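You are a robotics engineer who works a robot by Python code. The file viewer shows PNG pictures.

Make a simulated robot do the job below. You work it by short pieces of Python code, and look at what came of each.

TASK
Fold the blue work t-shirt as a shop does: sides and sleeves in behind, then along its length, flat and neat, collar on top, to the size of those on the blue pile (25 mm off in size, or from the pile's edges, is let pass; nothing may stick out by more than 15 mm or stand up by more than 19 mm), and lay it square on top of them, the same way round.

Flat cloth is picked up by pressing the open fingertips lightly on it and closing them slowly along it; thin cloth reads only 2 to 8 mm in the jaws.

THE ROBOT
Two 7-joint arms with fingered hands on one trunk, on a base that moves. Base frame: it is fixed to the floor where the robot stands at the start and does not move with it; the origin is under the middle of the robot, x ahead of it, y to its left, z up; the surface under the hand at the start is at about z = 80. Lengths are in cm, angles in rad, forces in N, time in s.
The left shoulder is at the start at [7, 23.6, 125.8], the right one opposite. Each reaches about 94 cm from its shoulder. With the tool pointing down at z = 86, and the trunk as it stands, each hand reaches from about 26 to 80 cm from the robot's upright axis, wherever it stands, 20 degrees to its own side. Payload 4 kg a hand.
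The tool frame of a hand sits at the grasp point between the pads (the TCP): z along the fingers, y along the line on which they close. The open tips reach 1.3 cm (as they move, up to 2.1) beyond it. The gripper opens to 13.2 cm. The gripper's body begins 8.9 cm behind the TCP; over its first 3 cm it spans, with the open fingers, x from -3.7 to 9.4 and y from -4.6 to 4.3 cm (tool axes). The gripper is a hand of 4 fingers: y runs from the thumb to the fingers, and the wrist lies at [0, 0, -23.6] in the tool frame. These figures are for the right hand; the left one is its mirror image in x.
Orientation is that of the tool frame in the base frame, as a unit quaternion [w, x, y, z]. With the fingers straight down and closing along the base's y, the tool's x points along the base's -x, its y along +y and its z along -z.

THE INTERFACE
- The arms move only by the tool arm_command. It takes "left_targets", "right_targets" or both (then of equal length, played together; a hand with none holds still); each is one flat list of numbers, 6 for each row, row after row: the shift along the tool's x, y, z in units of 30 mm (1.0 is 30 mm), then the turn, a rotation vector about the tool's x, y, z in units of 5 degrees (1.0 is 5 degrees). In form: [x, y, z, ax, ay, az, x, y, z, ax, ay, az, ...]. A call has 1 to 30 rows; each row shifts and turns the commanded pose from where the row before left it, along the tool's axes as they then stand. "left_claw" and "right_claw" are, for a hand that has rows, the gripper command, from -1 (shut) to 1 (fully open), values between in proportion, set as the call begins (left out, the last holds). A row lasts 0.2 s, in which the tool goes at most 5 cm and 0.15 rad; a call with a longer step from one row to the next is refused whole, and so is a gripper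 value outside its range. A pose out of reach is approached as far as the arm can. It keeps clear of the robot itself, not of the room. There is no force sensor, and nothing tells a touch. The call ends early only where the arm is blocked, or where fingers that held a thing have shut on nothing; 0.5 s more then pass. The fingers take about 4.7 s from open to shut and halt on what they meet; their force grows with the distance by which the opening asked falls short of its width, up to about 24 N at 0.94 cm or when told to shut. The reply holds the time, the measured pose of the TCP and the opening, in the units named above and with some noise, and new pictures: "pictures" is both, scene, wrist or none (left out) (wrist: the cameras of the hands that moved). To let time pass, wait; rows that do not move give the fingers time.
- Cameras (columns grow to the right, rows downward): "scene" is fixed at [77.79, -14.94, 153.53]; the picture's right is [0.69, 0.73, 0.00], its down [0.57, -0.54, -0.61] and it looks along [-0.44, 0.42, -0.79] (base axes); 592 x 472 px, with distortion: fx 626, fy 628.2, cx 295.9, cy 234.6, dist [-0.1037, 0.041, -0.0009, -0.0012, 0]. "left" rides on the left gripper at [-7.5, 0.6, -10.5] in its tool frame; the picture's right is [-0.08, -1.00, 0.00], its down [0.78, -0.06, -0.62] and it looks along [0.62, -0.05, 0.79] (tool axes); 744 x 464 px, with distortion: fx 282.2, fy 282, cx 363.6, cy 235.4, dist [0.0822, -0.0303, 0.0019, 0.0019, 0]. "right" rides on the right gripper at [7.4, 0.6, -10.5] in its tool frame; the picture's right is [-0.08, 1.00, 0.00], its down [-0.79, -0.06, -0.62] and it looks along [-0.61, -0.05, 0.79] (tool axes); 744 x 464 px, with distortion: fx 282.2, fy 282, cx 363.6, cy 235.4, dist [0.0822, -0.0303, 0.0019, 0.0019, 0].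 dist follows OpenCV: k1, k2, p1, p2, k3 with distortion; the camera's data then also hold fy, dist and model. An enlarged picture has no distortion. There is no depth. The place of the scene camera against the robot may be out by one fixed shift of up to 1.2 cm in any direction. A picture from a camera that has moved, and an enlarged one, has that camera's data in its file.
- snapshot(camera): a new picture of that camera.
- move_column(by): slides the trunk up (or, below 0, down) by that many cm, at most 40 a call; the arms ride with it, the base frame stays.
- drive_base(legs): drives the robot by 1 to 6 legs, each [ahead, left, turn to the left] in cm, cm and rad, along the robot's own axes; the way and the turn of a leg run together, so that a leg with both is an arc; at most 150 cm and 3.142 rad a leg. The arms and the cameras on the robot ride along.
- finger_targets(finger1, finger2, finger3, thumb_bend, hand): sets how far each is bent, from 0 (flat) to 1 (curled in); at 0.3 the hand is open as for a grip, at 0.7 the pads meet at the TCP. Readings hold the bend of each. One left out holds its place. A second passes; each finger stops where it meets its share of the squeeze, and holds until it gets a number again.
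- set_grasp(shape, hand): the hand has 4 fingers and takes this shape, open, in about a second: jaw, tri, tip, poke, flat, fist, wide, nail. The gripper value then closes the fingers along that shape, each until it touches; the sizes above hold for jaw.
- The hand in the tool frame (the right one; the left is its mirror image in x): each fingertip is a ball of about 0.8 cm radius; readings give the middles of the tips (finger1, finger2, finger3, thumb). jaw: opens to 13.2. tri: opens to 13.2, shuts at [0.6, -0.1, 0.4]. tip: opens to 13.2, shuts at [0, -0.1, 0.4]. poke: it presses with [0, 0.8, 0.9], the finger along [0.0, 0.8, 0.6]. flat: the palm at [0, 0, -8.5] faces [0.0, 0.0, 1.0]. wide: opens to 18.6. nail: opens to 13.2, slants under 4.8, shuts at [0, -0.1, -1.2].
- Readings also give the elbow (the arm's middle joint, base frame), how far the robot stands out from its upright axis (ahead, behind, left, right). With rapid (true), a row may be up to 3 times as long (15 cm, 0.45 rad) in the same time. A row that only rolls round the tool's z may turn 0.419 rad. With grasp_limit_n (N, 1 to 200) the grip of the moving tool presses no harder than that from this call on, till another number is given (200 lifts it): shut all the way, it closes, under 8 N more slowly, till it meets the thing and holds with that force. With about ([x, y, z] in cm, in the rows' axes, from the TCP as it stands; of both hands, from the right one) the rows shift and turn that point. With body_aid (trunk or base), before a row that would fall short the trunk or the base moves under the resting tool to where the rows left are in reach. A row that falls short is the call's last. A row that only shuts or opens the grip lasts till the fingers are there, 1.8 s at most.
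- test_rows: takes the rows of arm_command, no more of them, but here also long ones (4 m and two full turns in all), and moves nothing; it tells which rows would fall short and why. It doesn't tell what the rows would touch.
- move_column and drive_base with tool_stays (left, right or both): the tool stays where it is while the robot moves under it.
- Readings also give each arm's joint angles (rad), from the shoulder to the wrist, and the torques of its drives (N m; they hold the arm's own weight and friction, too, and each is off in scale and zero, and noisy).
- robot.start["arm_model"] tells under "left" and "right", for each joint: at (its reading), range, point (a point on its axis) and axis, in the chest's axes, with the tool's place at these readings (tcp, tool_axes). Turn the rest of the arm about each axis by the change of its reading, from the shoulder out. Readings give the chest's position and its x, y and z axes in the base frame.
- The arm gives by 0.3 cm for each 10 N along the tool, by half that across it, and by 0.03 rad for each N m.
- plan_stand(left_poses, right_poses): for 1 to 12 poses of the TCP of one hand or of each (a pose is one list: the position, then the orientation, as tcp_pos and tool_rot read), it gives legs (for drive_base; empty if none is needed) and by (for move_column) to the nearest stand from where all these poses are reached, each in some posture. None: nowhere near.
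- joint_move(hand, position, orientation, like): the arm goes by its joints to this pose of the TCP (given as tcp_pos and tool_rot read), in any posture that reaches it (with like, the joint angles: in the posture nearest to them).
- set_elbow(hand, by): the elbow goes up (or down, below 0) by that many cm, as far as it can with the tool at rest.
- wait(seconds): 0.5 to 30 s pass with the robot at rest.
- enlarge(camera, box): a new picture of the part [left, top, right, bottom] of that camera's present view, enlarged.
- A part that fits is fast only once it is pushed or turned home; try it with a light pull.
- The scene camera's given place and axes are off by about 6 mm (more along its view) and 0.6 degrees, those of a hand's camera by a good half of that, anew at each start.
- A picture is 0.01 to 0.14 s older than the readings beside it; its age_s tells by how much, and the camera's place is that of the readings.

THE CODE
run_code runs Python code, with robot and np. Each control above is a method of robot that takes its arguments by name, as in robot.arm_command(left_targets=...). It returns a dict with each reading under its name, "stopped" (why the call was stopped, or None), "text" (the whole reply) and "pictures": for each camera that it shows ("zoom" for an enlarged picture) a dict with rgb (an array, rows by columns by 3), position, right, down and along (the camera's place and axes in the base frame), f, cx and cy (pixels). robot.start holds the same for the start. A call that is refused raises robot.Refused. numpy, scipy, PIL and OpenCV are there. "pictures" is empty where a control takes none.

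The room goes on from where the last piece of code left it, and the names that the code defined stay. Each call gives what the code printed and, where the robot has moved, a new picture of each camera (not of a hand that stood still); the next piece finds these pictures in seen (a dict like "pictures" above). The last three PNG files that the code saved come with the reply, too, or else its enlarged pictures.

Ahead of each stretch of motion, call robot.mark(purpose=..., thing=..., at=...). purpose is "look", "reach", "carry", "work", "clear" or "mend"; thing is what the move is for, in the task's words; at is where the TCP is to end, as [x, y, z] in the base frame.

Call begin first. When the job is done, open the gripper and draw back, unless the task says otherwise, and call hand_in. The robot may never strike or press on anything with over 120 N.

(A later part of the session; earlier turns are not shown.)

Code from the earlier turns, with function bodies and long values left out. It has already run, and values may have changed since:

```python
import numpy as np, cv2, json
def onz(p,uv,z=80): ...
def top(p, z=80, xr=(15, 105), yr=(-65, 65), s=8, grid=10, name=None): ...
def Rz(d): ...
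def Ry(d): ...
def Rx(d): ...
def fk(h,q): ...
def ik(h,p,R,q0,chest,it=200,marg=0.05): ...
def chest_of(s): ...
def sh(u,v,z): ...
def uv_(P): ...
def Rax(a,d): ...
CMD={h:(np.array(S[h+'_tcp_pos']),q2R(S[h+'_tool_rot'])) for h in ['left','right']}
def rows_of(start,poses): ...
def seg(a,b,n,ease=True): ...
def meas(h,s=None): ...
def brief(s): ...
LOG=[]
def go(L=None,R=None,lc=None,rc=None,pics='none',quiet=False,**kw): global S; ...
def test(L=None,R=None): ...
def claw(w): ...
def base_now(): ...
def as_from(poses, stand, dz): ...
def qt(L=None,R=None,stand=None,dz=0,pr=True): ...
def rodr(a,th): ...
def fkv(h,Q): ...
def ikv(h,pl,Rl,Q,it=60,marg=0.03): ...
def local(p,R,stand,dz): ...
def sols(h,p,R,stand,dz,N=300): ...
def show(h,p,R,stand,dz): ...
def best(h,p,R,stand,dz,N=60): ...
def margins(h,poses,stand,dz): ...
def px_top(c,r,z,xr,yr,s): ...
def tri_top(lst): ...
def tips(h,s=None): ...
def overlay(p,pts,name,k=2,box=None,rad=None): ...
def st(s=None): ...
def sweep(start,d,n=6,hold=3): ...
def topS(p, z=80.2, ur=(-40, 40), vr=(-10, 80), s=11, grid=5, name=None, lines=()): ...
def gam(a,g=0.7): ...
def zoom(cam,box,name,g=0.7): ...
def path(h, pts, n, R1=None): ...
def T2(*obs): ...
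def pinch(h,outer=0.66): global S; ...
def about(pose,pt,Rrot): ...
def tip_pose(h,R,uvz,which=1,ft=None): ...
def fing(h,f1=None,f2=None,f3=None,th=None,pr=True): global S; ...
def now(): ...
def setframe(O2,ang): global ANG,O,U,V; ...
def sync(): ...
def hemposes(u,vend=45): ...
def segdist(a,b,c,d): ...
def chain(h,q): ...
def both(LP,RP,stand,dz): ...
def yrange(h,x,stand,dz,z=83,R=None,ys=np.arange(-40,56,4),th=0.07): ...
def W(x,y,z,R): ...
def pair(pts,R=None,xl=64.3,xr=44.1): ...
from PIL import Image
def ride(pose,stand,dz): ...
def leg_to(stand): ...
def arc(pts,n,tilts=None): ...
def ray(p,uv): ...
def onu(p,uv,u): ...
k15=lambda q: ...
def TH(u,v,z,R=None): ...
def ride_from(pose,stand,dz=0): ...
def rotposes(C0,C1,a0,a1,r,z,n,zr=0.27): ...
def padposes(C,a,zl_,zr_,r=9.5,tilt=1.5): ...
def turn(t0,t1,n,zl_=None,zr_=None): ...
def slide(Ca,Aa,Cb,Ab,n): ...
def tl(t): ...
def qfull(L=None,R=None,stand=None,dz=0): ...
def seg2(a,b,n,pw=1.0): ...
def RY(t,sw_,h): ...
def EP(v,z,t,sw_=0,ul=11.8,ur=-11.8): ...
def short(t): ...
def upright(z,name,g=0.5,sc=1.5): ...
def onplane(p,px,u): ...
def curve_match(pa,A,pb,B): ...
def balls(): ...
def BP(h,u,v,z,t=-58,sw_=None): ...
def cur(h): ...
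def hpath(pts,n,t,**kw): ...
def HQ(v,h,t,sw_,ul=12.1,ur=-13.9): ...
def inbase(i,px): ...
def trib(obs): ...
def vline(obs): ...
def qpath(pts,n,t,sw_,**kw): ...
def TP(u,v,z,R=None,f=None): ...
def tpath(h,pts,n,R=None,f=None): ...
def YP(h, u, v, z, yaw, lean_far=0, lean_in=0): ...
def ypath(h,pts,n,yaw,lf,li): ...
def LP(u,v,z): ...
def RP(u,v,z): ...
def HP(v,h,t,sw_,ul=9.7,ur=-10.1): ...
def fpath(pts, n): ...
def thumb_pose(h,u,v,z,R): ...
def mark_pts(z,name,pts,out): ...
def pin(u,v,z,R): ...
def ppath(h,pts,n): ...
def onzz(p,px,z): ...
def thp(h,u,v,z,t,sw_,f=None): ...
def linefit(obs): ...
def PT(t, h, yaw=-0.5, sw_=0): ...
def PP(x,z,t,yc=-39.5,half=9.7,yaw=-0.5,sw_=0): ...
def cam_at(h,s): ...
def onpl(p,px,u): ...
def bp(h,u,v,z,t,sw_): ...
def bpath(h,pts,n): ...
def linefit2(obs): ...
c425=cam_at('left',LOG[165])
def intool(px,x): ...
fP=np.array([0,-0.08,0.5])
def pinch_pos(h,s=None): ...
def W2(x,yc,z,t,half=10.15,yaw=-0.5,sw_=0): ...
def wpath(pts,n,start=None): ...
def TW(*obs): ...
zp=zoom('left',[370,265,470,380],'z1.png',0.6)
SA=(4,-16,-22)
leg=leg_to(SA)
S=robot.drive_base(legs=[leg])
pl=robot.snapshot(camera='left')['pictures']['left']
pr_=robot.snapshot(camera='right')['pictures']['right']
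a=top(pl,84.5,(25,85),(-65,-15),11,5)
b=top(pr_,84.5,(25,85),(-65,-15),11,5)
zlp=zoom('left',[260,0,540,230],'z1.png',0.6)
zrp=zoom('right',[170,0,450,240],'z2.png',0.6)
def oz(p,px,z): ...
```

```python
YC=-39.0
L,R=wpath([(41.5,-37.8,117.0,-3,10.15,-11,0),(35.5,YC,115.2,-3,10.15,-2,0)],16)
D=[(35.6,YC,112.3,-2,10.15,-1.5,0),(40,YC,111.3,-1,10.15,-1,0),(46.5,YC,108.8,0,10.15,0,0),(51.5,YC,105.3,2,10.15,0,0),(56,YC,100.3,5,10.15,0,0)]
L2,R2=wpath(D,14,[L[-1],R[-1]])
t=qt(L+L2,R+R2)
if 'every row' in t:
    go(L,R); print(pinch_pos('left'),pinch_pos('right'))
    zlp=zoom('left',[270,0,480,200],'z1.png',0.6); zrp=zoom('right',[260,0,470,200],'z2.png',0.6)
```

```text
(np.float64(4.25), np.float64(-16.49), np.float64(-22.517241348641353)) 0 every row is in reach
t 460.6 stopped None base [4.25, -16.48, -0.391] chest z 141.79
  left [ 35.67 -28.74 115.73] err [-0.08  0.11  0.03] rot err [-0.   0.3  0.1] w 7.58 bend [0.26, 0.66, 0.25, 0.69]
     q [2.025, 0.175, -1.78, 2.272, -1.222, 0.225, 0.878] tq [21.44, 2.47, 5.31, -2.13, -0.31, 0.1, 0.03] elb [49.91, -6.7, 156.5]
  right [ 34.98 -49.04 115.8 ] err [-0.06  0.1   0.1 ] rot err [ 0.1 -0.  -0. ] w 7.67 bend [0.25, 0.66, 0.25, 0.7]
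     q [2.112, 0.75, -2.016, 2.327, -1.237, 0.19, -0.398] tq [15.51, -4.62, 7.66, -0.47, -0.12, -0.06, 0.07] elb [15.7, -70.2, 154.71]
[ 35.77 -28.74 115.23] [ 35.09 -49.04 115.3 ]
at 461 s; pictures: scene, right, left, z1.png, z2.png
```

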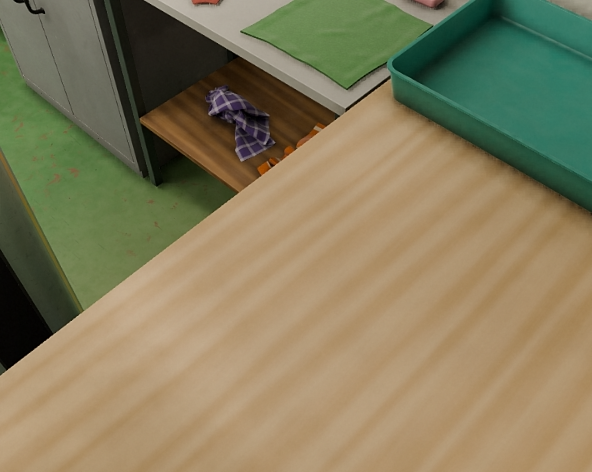

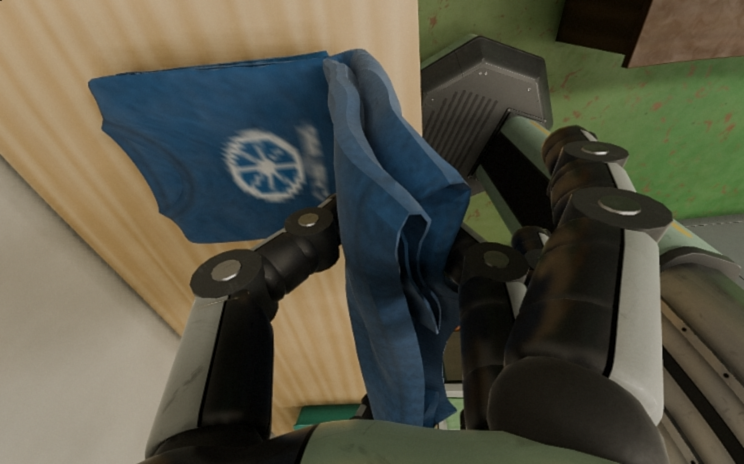

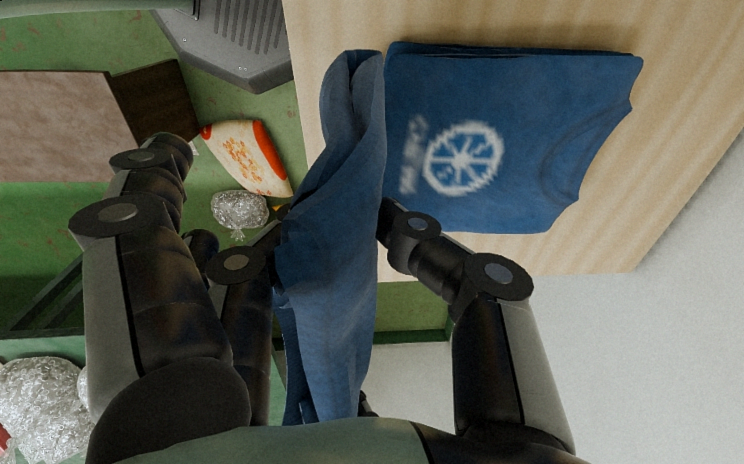

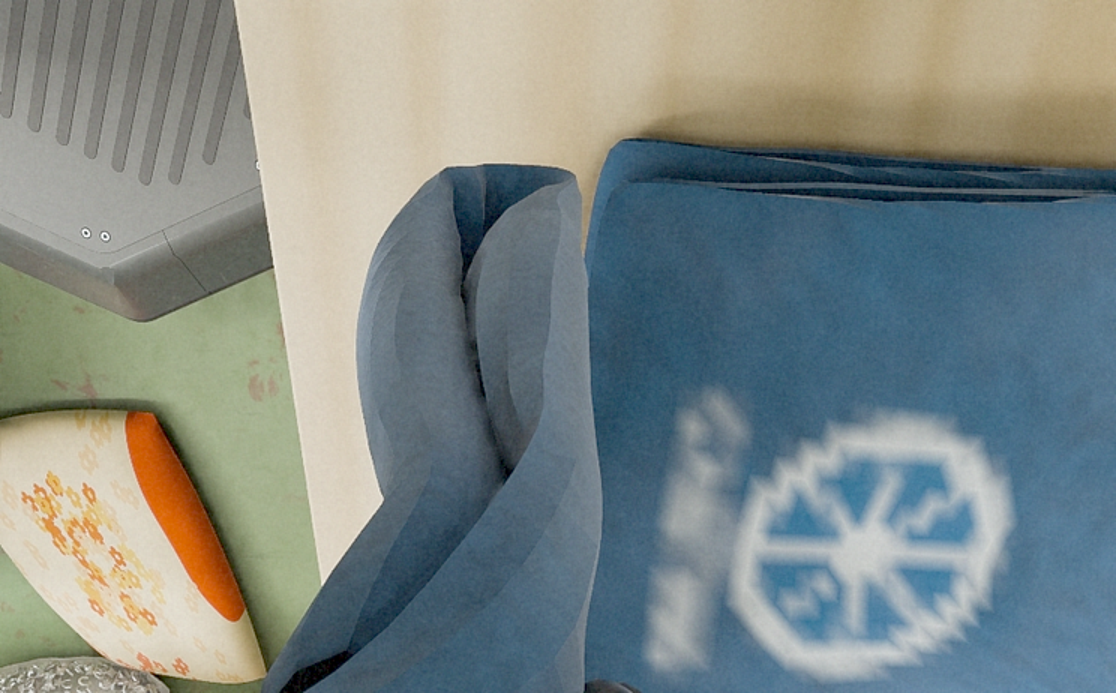

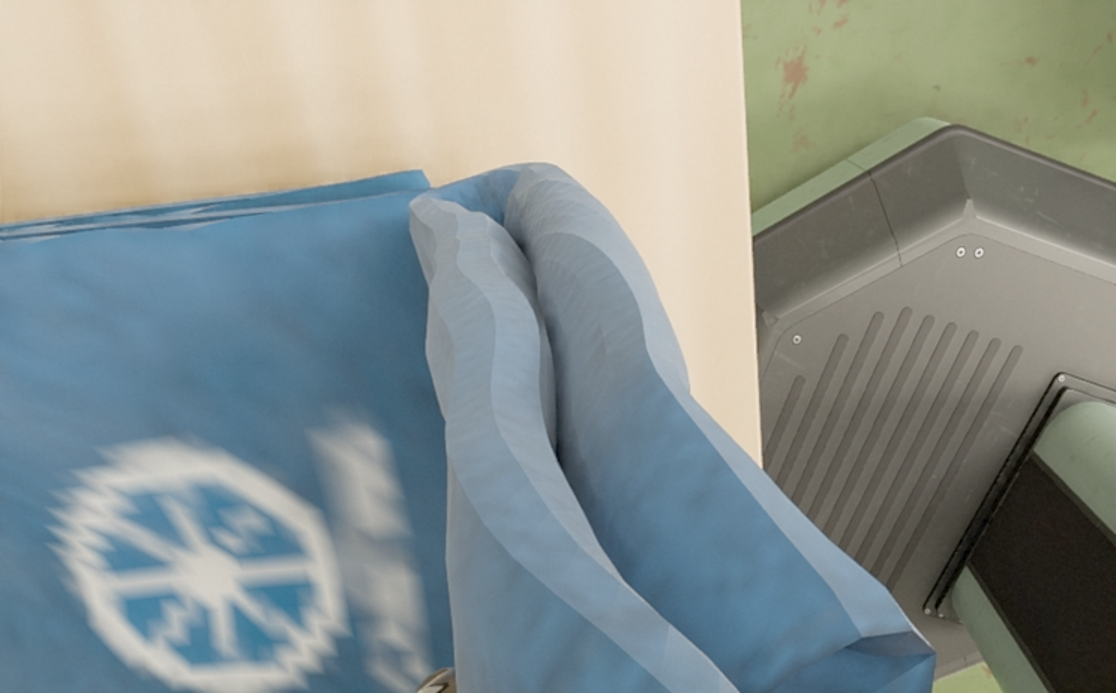

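```python
print('L bottom',[oz(zlp,px,87.5) for px in ((445,167),(510,164),(575,175))],'pile',oz(zlp,(622,183),84.5),oz(zlp,(620,141),80.8),oz(zlp,(1100,202),84.5))
print('R bottom',[oz(zrp,px,87.5) for px in ((410,203),(480,175),(550,165))],'pile',oz(zrp,(430,188),84.5),oz(zrp,(422,171),80.8),oz(zrp,(5,242),84.5))
print('base corner',oz(zlp,(140,320),15),oz(zrp,(950,125),15),oz(zrp,(920,118),3))
print('cushion',oz(zlp,(140,412),8),oz(zlp,(245,618),8))
# table leg from the picture at 425 s
print('leg foot',np.round(onz(c425,(224,272),0)[0],1),'far leg',np.round(onz(c425,(310,162),0)[0],1))
c435=cam_at('left',LOG[[i for i in range(len(LOG)) if abs(LOG[i]['time_s']-435)<1.0][-1]]); print(np.round(onz(c435,(271,139),0)[0],1))
c378=cam_at('left',LOG[[i for i in range(len(LOG)) if abs(LOG[i]['time_s']-377.9)<0.3][-1]]); print('front leg foot',np.round(onz(c378,(280,273),0)[0],1))
for stand in [(4.25,-16.5,-22.4),(22,-24,-12)]:
    ps=[W2(56,YC,100.3,5,10.15,0),W2(58.5,YC,97.3,8,10.15,0),W2(60,YC,95.3,10,10.15,0)]
    print(stand,np.round(both([p[0] for p in ps],[p[1] for p in ps],stand,16),2).tolist())
```

```text
L bottom [[34.39, -25.09, 87.5], [36.47, -24.92, 87.5], [38.59, -25.14, 87.5]] pile [40.55, -25.62, 84.5] [40.84, -24.67, 80.8] [57.94, -25.54, 84.5]
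R bottom [[40.82, -52.24, 87.5], [38.39, -52.78, 87.5], [36.1, -52.81, 87.5]] pile [40.58, -52.29, 84.5] [41.4, -52.5, 80.8] [56.63, -52.26, 84.5]
base corner [3.4, -46.22, 15.0] [4.88, -45.15, 15.0] [4.75, -44.82, 3.0]
cushion [-0.31, -57.21, 8.0] [8.12, -82.2, 8.0]
leg foot [ 37.4 -95.    0. ] far leg [ 95.4 -62.8   0. ]
[ 94.4 -63.    0. ]
front leg foot [ 33.7 -68.4   0. ]
(4.25, -16.5, -22.4) [[0.38, 0.34, 18.1], [0.42, 0.24, 16.87], [0.41, 0.05, 19.91]]
(22, -24, -12) [[0.39, 0.35, 20.3], [0.41, 0.35, 20.21], [0.45, 0.37, 20.17]]
at 461 s; pictures: none, as the robot has not moved
```

```python
D=[(35.2,YC,112.6,-2,10.15,-3,0),(40,YC,111.4,-1,10.15,-2,0),(46.5,YC,108.8,0,10.15,-0.5,0),(51.5,YC,105.2,2,10.15,0,0),(56,YC,100.3,6,10.15,0,0)]
L,R=wpath(D,24); t=qt(L,R)
print([np.round((p+R_@fP)[[0,2]],1).tolist() for p,R_ in R])
if 'every row' in t:
    go(L,R); print(pinch_pos('left'),pinch_pos('right'))
    pl=robot.snapshot(camera='left')['pictures']['left']; pr_=robot.snapshot(camera='right')['pictures']['right']
    a=top(pl,85,(28,82),(-62,-18),12,5); b=top(pr_,85,(28,82),(-62,-18),12,5)
    Image.fromarray(gam(np.hstack([np.array(a),np.array(b)]),0.8)).save('z3.png')
```

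```text
(np.float64(4.25), np.float64(-16.48), np.float64(-22.40264978961519)) 0 every row is in reach
[[34.9, 114.5], [34.7, 113.7], [34.6, 112.9], [34.9, 112.3], [35.8, 111.8], [37.1, 111.6], [38.7, 111.5], [40.4, 111.3], [41.9, 110.9], [43.3, 110.4], [44.7, 109.8], [45.9, 109.1], [47.1, 108.3], [48.4, 107.6], [49.5, 106.8], [50.6, 105.9], [51.6, 105.1], [52.5, 104.3], [53.3, 103.5], [54.0, 102.7], [54.6, 102.0], [55.2, 101.3], [55.6, 100.8], [56.0, 100.3]]
t 467.3 stopped None base [4.25, -16.48, -0.391] chest z 141.86
  left [ 56.02 -28.66 100.85] err [0.05 0.19 0.04] rot err [-0.   0.  -0.2] w 7.56 bend [0.26, 0.66, 0.25, 0.69]
     q [1.738, 0.286, -2.15, 1.567, -1.03, 0.264, 0.098] tq [29.85, -0.35, 5.82, -0.93, -0.16, 0.08, 0.03] elb [53.72, -3.7, 145.89]
  right [ 55.95 -49.1  100.91] err [-0.02  0.05  0.1 ] rot err [ 0.2 -0.5 -0.1] w 7.67 bend [0.25, 0.66, 0.25, 0.7]
     q [1.702, 0.129, -2.211, 1.171, -1.107, 0.41, -0.892] tq [23.27, -1.01, 6.44, -1.68, -0.09, -0.05, -0.01] elb [33.0, -56.09, 144.49]
[ 56.05 -28.66 100.34] [ 55.98 -49.1  100.4 ]
at 467 s; pictures: scene, right, left, z3.png
```

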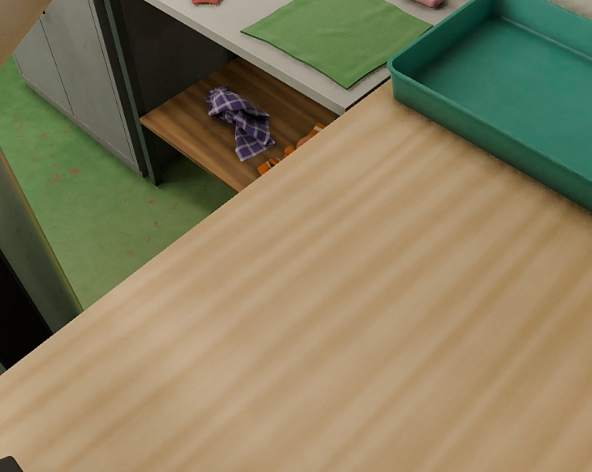

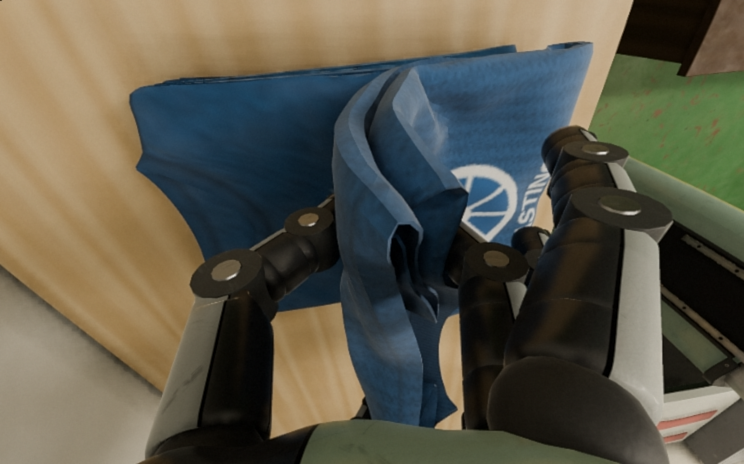

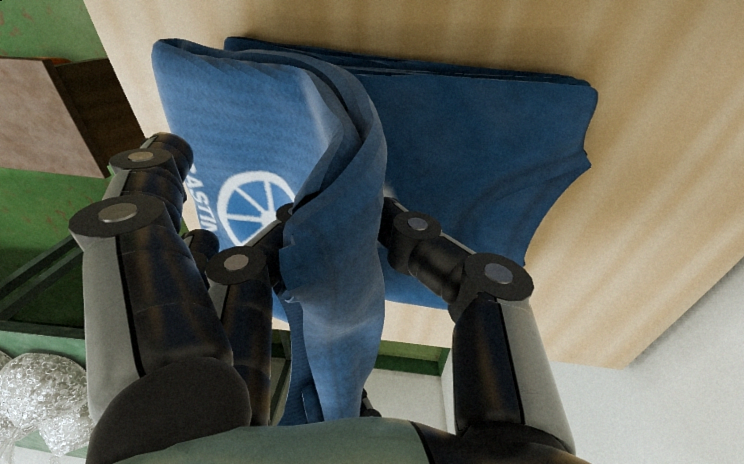

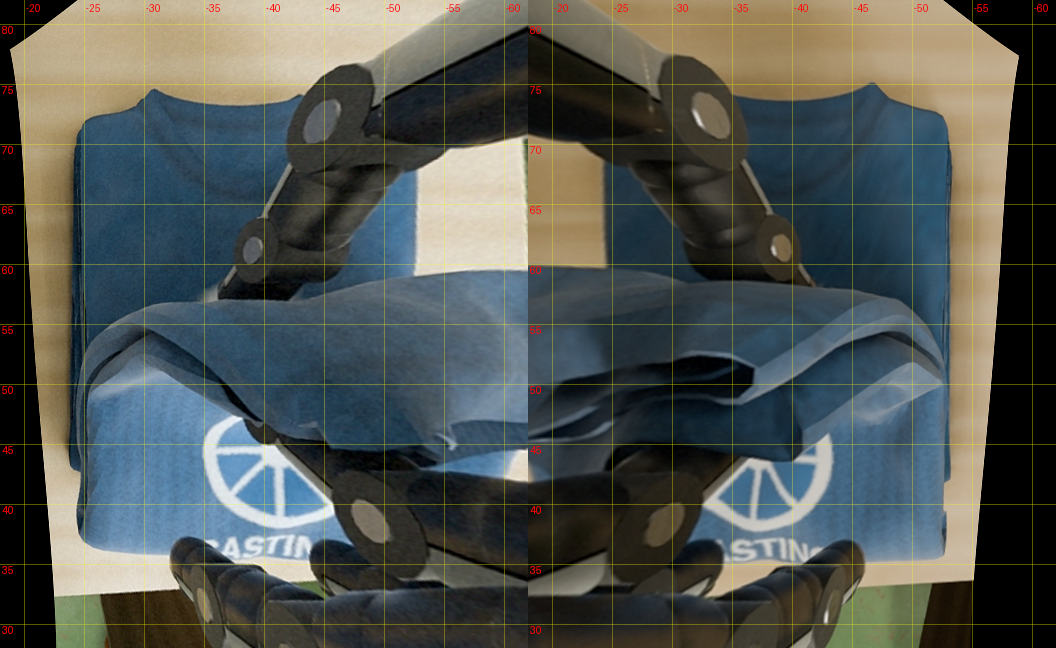

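```python
SB=(22,-24,-12)
leg=leg_to(SB); print(leg)
S=robot.drive_base(legs=[leg],tool_stays='both'); LOG.append(S); brief(S); sync()
print(pinch_pos('left'),pinch_pos('right'))
pl=robot.snapshot(camera='left')['pictures']['left']; pr_=robot.snapshot(camera='right')['pictures']['right']
a=top(pl,84.5,(28,82),(-62,-18),12,5); b=top(pr_,84.5,(28,82),(-62,-18),12,5)
Image.fromarray(gam(np.hstack([np.array(a),np.array(b)]),0.8)).save('z3.png')
for tt in (20,25,30):
    L,R=wpath([(60.5,YC,95.3,tt*0.5,10.15,0,0),(64.3,YC,90.6,tt*0.8,10.15,0,0),(67,YC,88.2,tt,10.15,0,0),(68.7,YC,87.3,tt,10.15,0,0)],14)
    L2,R2=wpath([(72,YC,87.3,tt,10.15,0,0),(76,YC,88.5,tt-5,10.15,0,0)],8,[L[-1],R[-1]])
    print(tt,qt(L+L2,R+R2,pr=False)[:330])
```

```text
[19.20632939529343, -1.937091398284201, 0.18156048976068045]
t 472.4 stopped None base [21.95, -24.01, -0.214] chest z 141.83
  left [ 55.94 -28.67 100.92] err [-0.03  0.18  0.11] rot err [ 0.2  0.  -0. ] w 7.56 bend [0.26, 0.66, 0.25, 0.69]
     q [1.705, 0.209, -2.053, 2.087, -1.065, -0.009, 0.459] tq [24.14, -0.54, 5.51, 1.09, -0.18, 0.24, 0.0] elb [68.31, -5.29, 145.12]
  right [ 55.84 -49.12 100.89] err [-0.13  0.03  0.08] rot err [ 0.2 -0.  -0.1] w 7.67 bend [0.25, 0.66, 0.25, 0.7]
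     q [1.747, 0.613, -2.14, 2.133, -1.127, -0.021, -0.326] tq [16.58, -2.82, 7.37, 1.65, -0.2, 0.14, -0.01] elb [49.29, -72.19, 145.5]
[ 55.97 -28.67 100.41] [ 55.87 -49.12 100.38]
20 every row is in reach
25 right hand would fall short: row 17, 18, 19 (row 17: joint 3 at its end (1 is at the shoulder); short by 1.0 cm and 0.0 rad; another posture of the arm reaches the last p
30 right hand would fall short: row 14, 15, 16, 17, 18, 19 (row 14: joint 3 at its end (1 is at the shoulder); short by 0.9 cm and 0.0 rad; another posture of the arm reache
at 473 s; pictures: scene, z3.png
```

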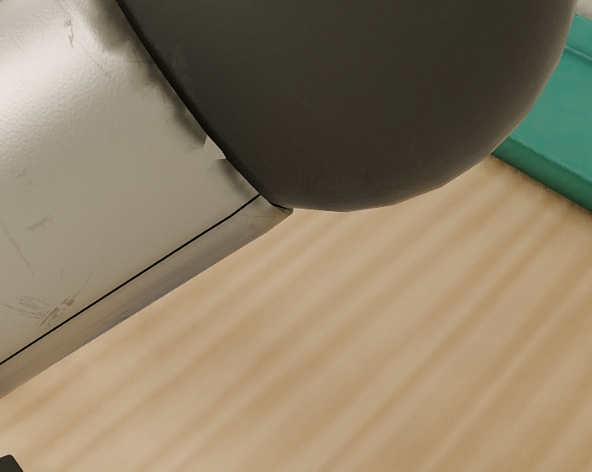

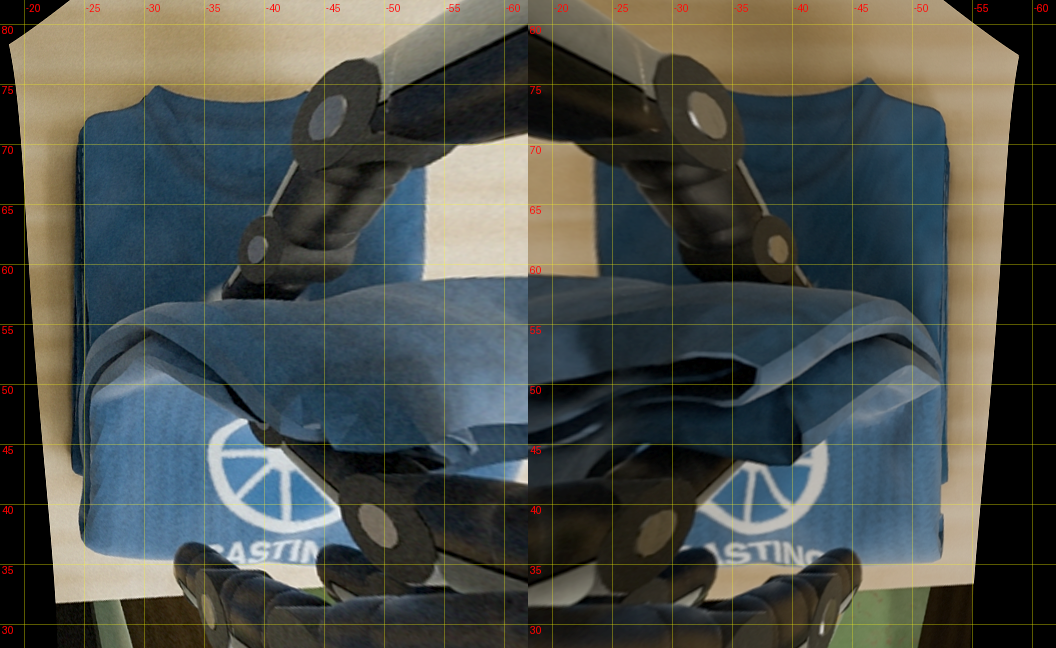

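```python
for dz in (-4,-7,-10):
  for tt in (25,30):
    L,R=wpath([(60.5,YC,95.3,tt*0.5,10.15,0,0),(64.3,YC,90.6,tt*0.8,10.15,0,0),(67,YC,88.2,tt,10.15,0,0),(68.7,YC,87.3,tt,10.15,0,0)],14)
    L2,R2=wpath([(72,YC,87.3,tt,10.15,0,0),(76,YC,88.5,tt-5,10.15,0,0)],8,[L[-1],R[-1]])
    print(dz,tt,qt([CMD['left']]+L+L2,[CMD['right']]+R+R2,dz=dz,pr=False)[:260])
print(S['stands out'],S['chest position'])
zlp=zoom('left',[130,10,400,260],'z1.png',0.6); zrp=zoom('right',[340,10,610,260],'z2.png',0.6)
```

```text
-4 25 right hand would fall short: row 20 (row 20: joint 3 at its end (1 is at the shoulder); short by 1.3 cm and 0.017 rad; another posture of the arm reaches the last pose
-4 30 right hand would fall short: row 16, 17, 18, 19 (row 16: joint 3 at its end (1 is at the shoulder); short by 0.5 cm and 0.0 rad; another posture of the arm reaches the la
-7 25 every row is in reach
-7 30 right hand would fall short: row 17, 18, 19, 20, 21, 22, 23 (row 17: joint 3 at its end (1 is at the shoulder); short by 0.6 cm and 0.0 rad; another posture of the arm re
-10 25 every row is in reach
-10 30 right hand would fall short: row 18, 19, 20, 21, 22, 23 (row 18: joint 3, 5 at its end (1 is at the shoulder); short by 1.0 cm and 0.0 rad; another posture of the arm rea
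[48.0, 29.0, 36.0, 49.0] [22.4, -24.21, 141.83]
at 473 s; pictures: scene, z1.png, z2.png
```

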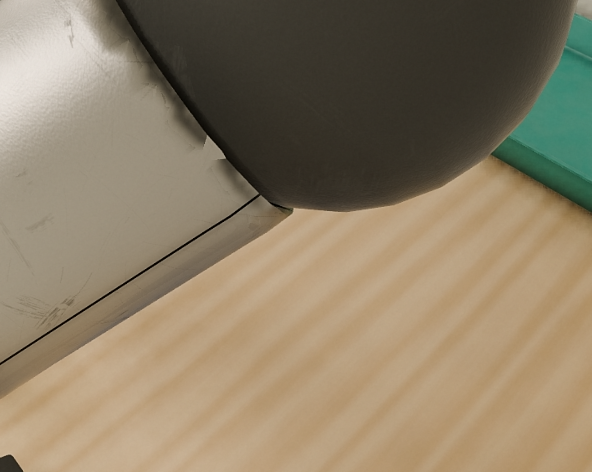

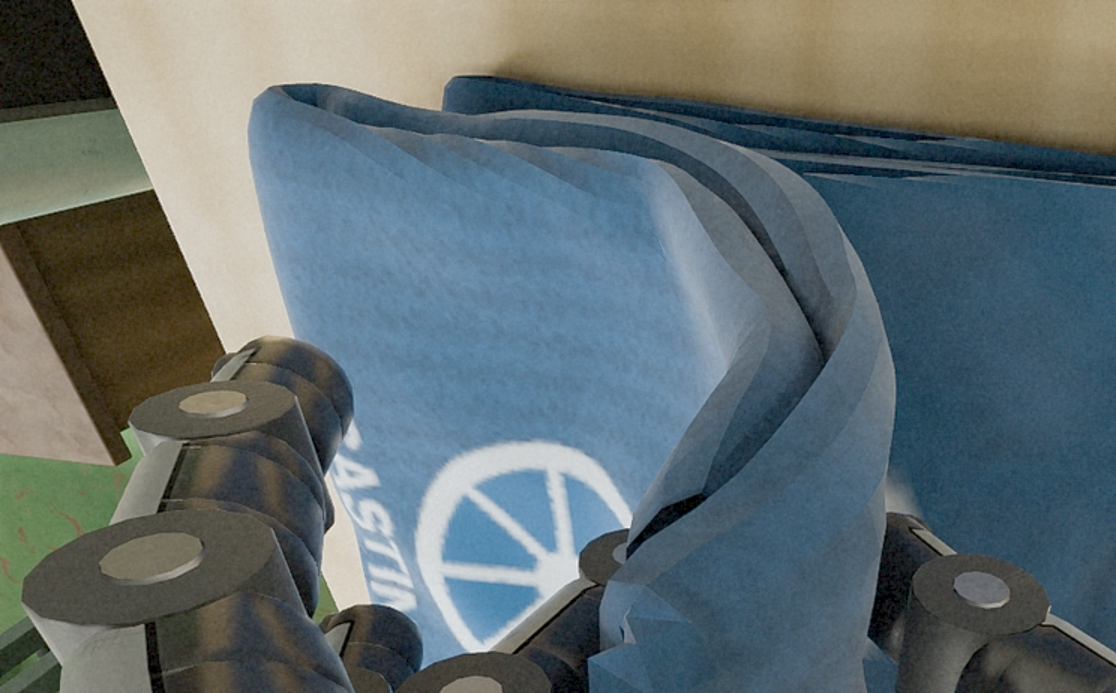

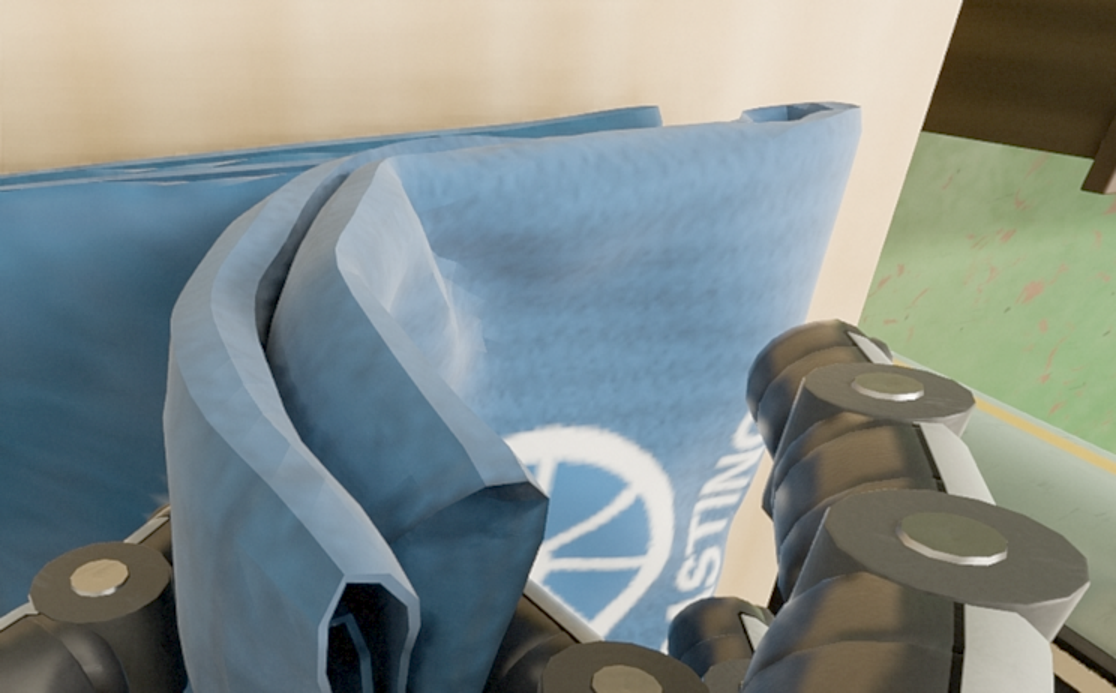

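```python
S=robot.move_column(by=-8,tool_stays='both'); LOG.append(S); brief(S); sync()
L,R=wpath([(60.3,YC,95.4,14,10.15,0,0),(63.8,YC,91.0,21,10.15,0,0),(66.3,YC,88.0,25,10.15,0,0)],18)
t=qt(L,R)
if 'every row' in t:
    go(L,R); print(pinch_pos('left'),pinch_pos('right'))
    pl=robot.snapshot(camera='left')['pictures']['left']; pr_=robot.snapshot(camera='right')['pictures']['right']
    a=top(pl,85.5,(28,82),(-62,-18),12,5); b=top(pr_,85.5,(28,82),(-62,-18),12,5)
    Image.fromarray(gam(np.hstack([np.array(a),np.array(b)]),0.8)).save('z3.png')
```

```text
t 474.4 stopped None base [21.94, -24.01, -0.214] chest z 133.94
  left [ 55.98 -28.71 100.91] err [ 0.04 -0.04 -0.01] rot err [-0.2 -0.   0.1] w 7.56 bend [0.26, 0.66, 0.25, 0.69]
     q [1.857, 0.26, -1.925, 2.183, -1.134, 0.159, 0.534] tq [22.33, -0.44, 5.57, -0.55, -0.03, 0.14, 0.01] elb [67.5, -3.51, 142.6]
  right [ 55.9  -49.14 100.96] err [ 0.06 -0.02  0.07] rot err [0.  0.  0.1] w 7.67 bend [0.25, 0.66, 0.25, 0.7]
     q [1.911, 0.66, -2.047, 2.231, -1.225, 0.154, -0.265] tq [15.89, -3.23, 7.2, 0.44, -0.08, -0.04, 0.0] elb [47.2, -72.99, 142.41]
(np.float64(21.94), np.float64(-24.01), np.float64(-12.261296815799616)) 0 every row is in reach
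t 479.2 stopped None base [21.94, -24.01, -0.214] chest z 133.96
  left [ 66.44 -28.93  88.43] err [ 0.   -0.08 -0.06] rot err [ 0.1 -0.2 -0.3] w 7.56 bend [0.26, 0.66, 0.25, 0.69]
     q [1.583, 0.175, -2.15, 1.414, -1.051, 0.524, -0.117] tq [29.08, -1.01, 5.67, -1.14, -0.25, 0.27, 0.06] elb [68.3, -6.3, 132.69]
  right [ 66.52 -49.01  88.37] err [ 0.08  0.14 -0.12] rot err [-0.1 -0.1 -0.2] w 7.7 bend [0.25, 0.66, 0.25, 0.7]
     q [1.588, 0.185, -2.232, 1.232, -1.253, 0.546, -0.782] tq [22.01, -2.03, 6.14, -0.88, -0.3, 0.06, 0.02] elb [56.91, -59.7, 132.71]
[ 66.3  -28.93  87.94] [ 66.38 -49.01  87.88]
at 479 s; pictures: scene, right, left, z3.png
```

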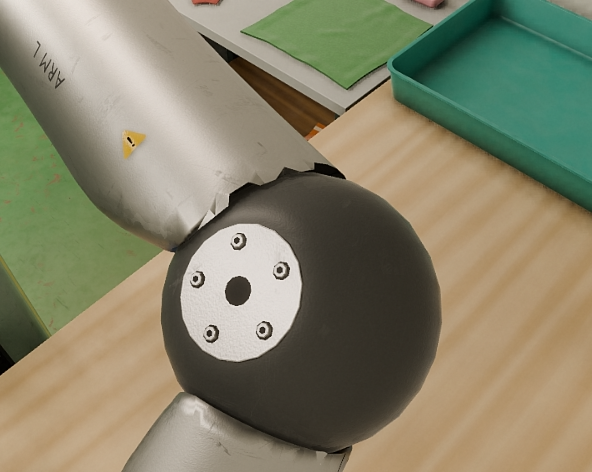

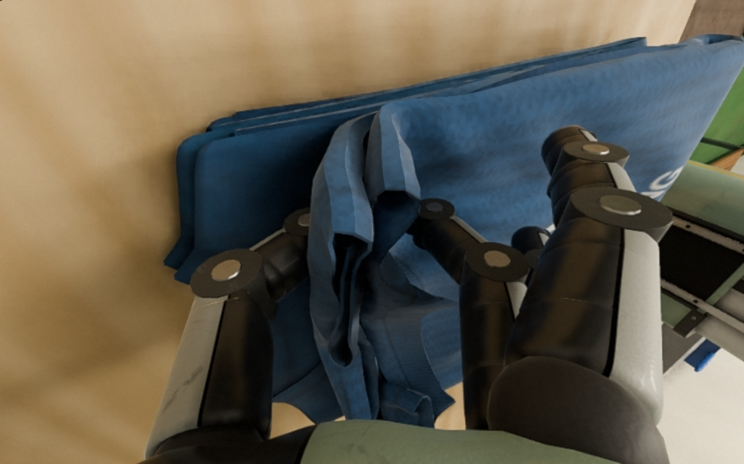

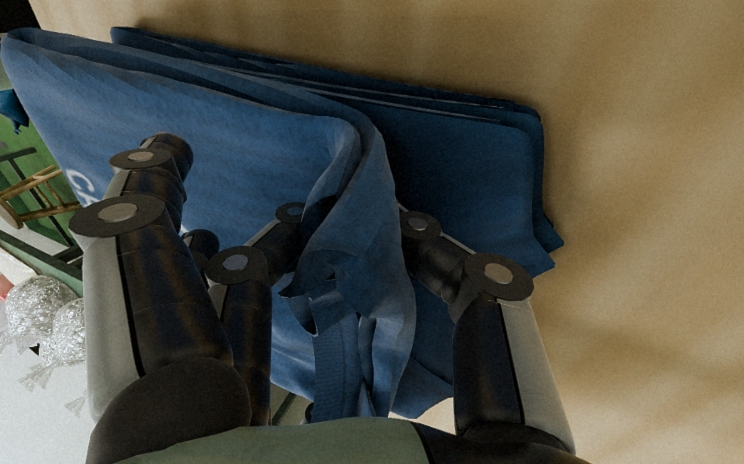

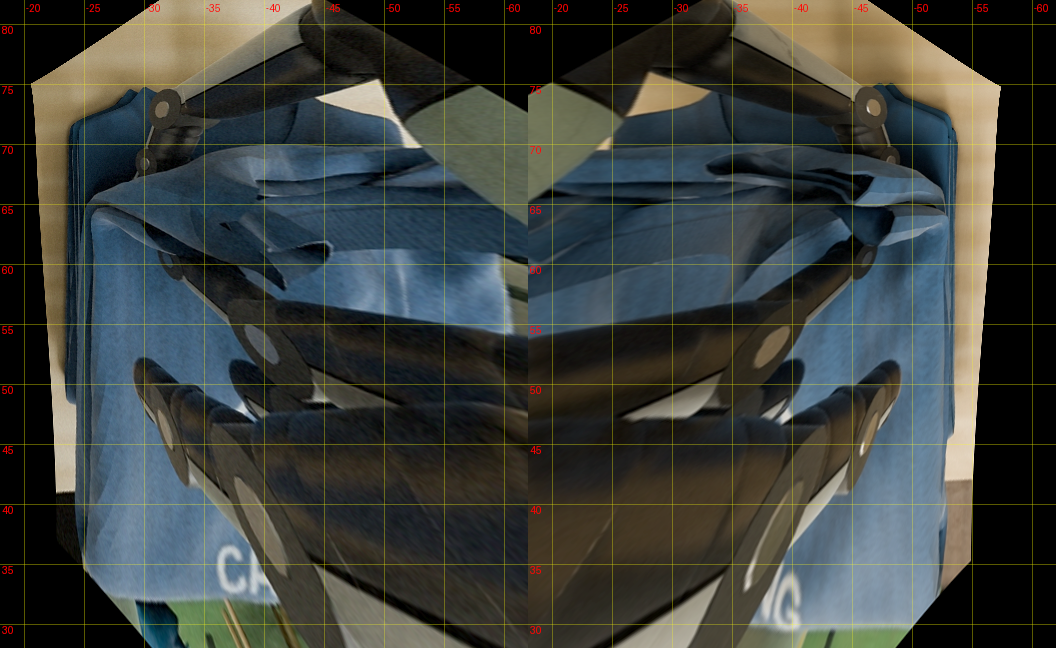

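```python
zl6=zoom('left',[0,10,170,230],'z1.png',0.5); zr6=zoom('right',[580,10,744,230],'z2.png',0.5)
print('T',TW((zlp,(378,538)),(zrp,(700,563))),'N',TW((zlp,(392,592)),(zrp,(722,500))),'S',TW((zlp,(368,508)),(zrp,(688,600))))
print(zl6['position'],zr6['position'])
```

```text
T (array([ 38.53, -38.36,  87.83]), array([0.09, 0.09])) N (array([ 38.32, -40.95,  87.68]), array([0.07, 0.07])) S (array([ 38.76, -36.88,  88.14]), array([0.07, 0.07]))
[ 70.35 -21.53  98.2 ] [ 70.39 -56.46  98.06]
at 480 s; pictures: z1.png, z2.png
```

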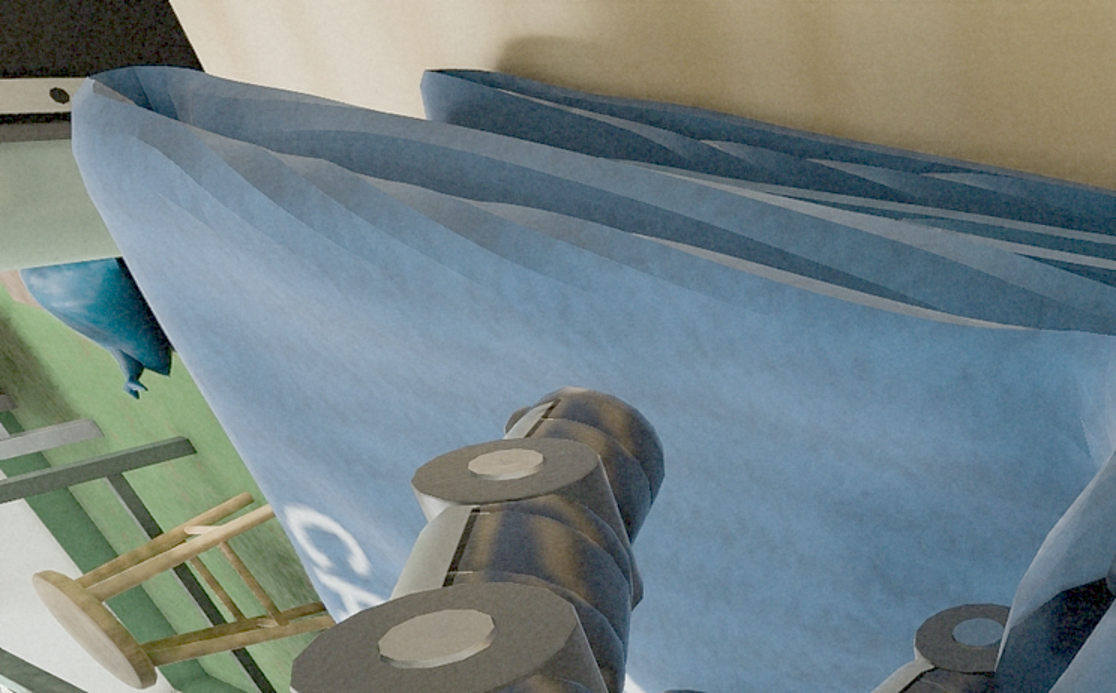

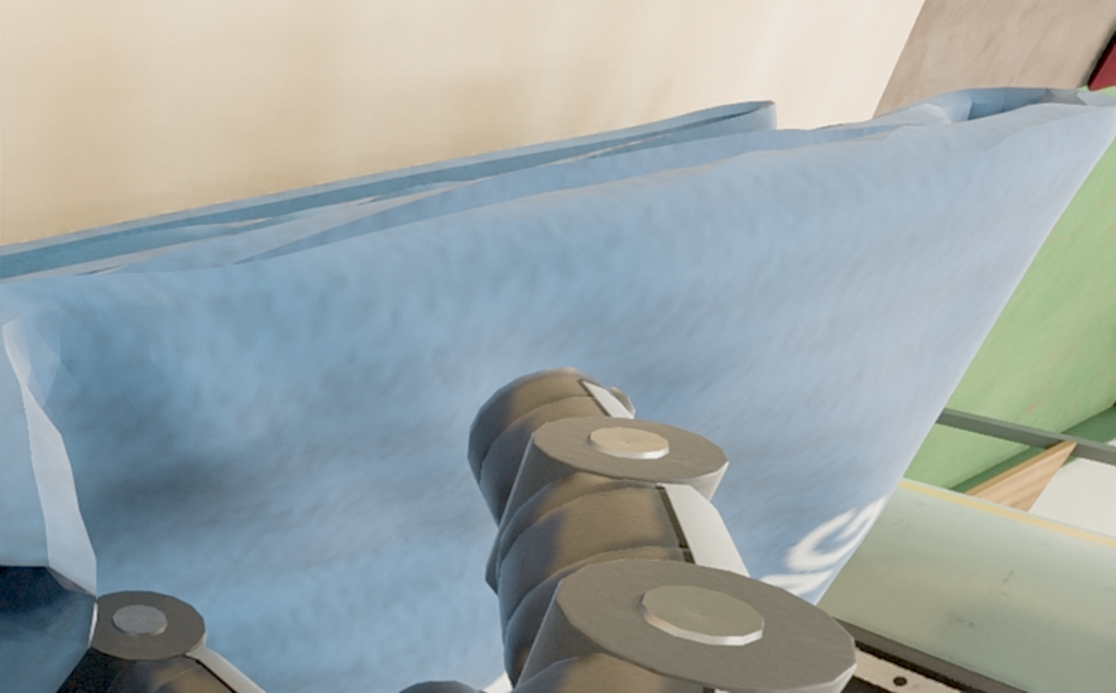

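```python
def ony(p,px,y):
    c=np.array(p['position']); d=ray(p,k15(px))[0]; return np.round(c+d*(y-c[1])/d[1],2).tolist()
print('G earlier',ony(zrp,(742,450),-42.7),oz(zrp,(742,450),87.7),'A earlier',oz(zlp,(352,478),88.0))
print('C',[ony(zl6,(325,540),y) for y in (-33.4,-33.8)],'G',[ony(zr6,(835,535),y) for y in (-42.5,-42.9)])
print('sil L',[oz(zl6,(200,385),z) for z in (87,87.5,88)],'sil R',[oz(zr6,(1000,315),z) for z in (87,87.5,88)])
print('corner L',[ony(zl6,(72,110),y) for y in (-25.2,-25.6)],'lower',[oz(zl6,(200,70),z) for z in (84.8,85.2)])
zl7=zoom('left',[250,100,470,430],'z1.png',0.45); zr7=zoom('right',[270,100,490,430],'z2.png',0.45)
```

```text
G earlier [37.86, -42.7, 87.39] [38.1, -42.88, 87.7] A earlier [38.49, -35.79, 88.0]
C [[43.35, -33.4, 88.63], [42.44, -33.8, 88.31]] G [[38.01, -42.5, 87.56], [38.94, -42.9, 87.86]]
sil L [[36.68, -31.46, 87.0], [38.19, -31.01, 87.5], [39.69, -30.57, 88.0]] sil R [[34.38, -47.61, 87.0], [36.01, -48.01, 87.5], [37.64, -48.41, 88.0]]
corner L [[38.03, -25.2, 86.9], [34.5, -25.6, 85.66]] lower [[39.26, -24.39, 84.8], [40.18, -24.3, 85.2]]
at 480 s; pictures: z1.png, z2.png
```

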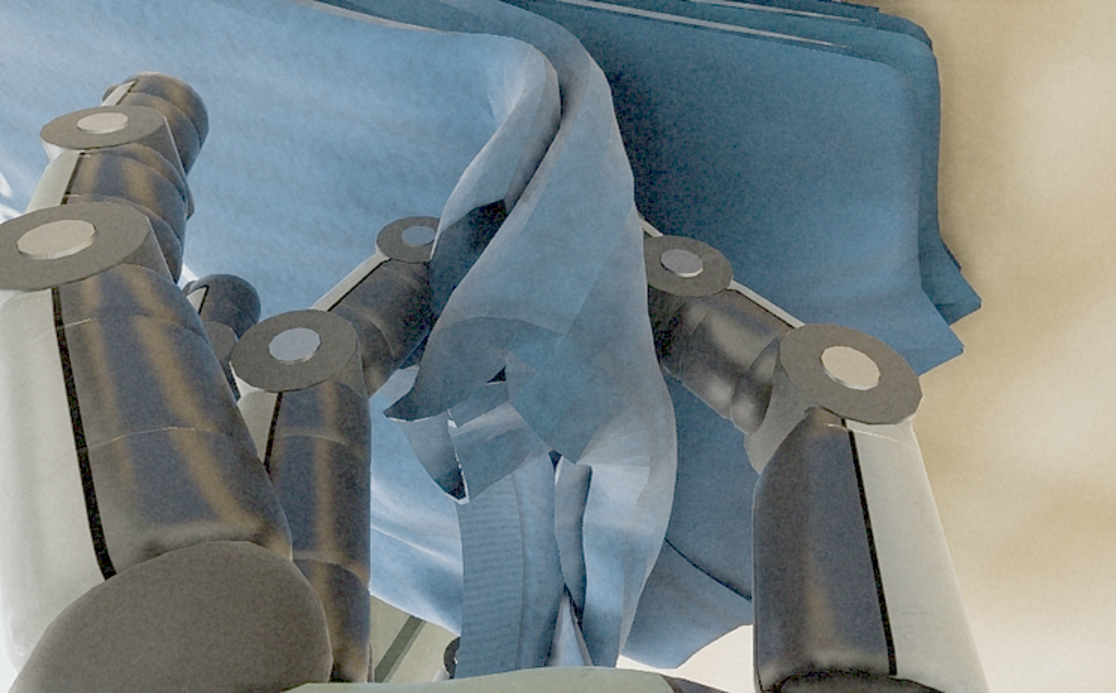

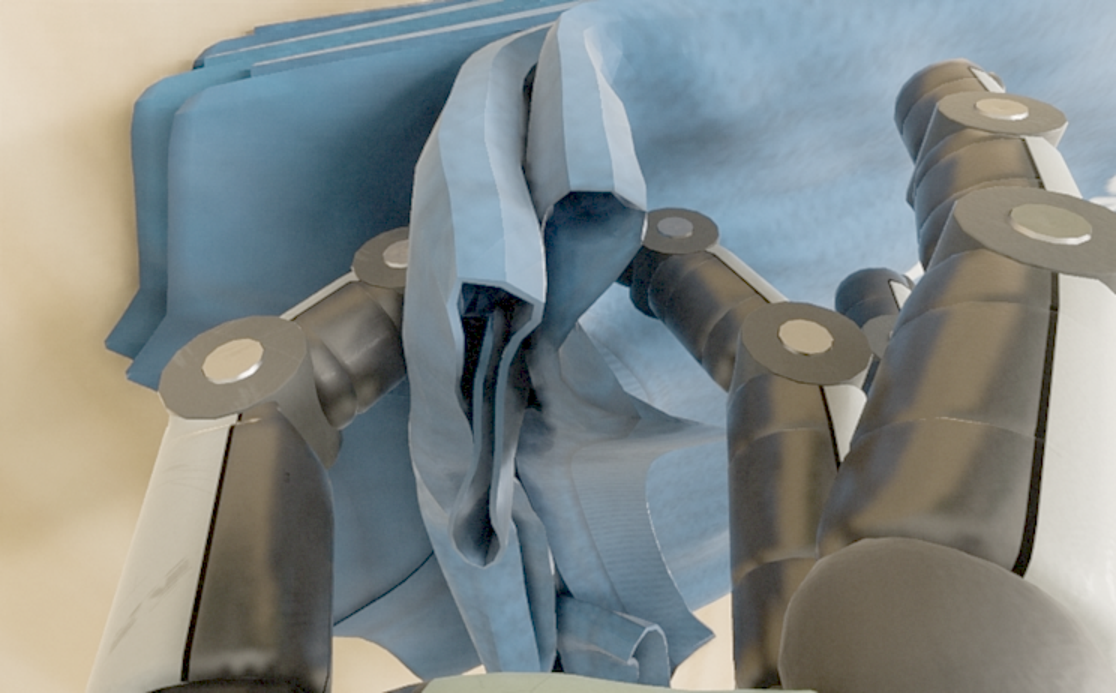

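```python
zl8=zoom('left',[270,290,420,430],'z1.png',0.4); zr8=zoom('right',[330,290,480,430],'z2.png',0.4)
def tool(h,X): p,R=meas(h); return np.round(R.T@(X-p),1)
def ony2(p,px,y):
    c=np.array(p['position']); d=ray(p,k15(px))[0]; return c+d*(y-c[1])/d[1]
for nm,p,px,y,h in [('R collar tip',zr7,(735,425),-46.6,'right'),('R collar base',zr7,(640,405),-48,'right'),('R sh corner',zr7,(590,195),-53,'right'),('R hem corner',zr7,(500,285),-52,'right'),('R flap end',zr7,(480,560),-43,'right'),
                    ('L collar tip by R',zr7,(715,636),-31.5,'left'),('L flap end by R',zr7,(660,627),-35,'left'),('L flap corner',zl7,(385,413),-29,'left'),('L flap end',zl7,(467,500),-35,'left'),('L hem',zl7,(555,455),-28,'left')]:
    X=ony2(p,px,y); print(nm,np.round(X,1),tool(h,X))
```

```text
R collar tip [ 64.  -46.6  92.4] [-2.4  4.  -2.6]
R collar base [ 66.1 -48.   92.1] [-1.   2.  -3.2]
R sh corner [ 67.4 -53.   92.8] [ 4.   1.  -4.4]
R hem corner [ 68.5 -52.   92.5] [ 3.  -0.1 -4.6]
R flap end [ 69.3 -43.   90.7] [-6.  -1.5 -3.3]
L collar tip by R [ 61.5 -31.5  91.3] [ 2.6  5.7 -0.5]
L flap end by R [ 64.1 -35.   91.2] [ 6.1  3.2 -1.6]
L flap corner [ 65.7 -29.   93.5] [ 0.1  2.8 -4.3]
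L flap end [ 65.4 -35.   91. ] [ 6.1  2.  -1.9]
L hem [ 68.6 -28.   93.7] [-1.   0.2 -5.7]
at 480 s; pictures: z1.png, z2.png
```

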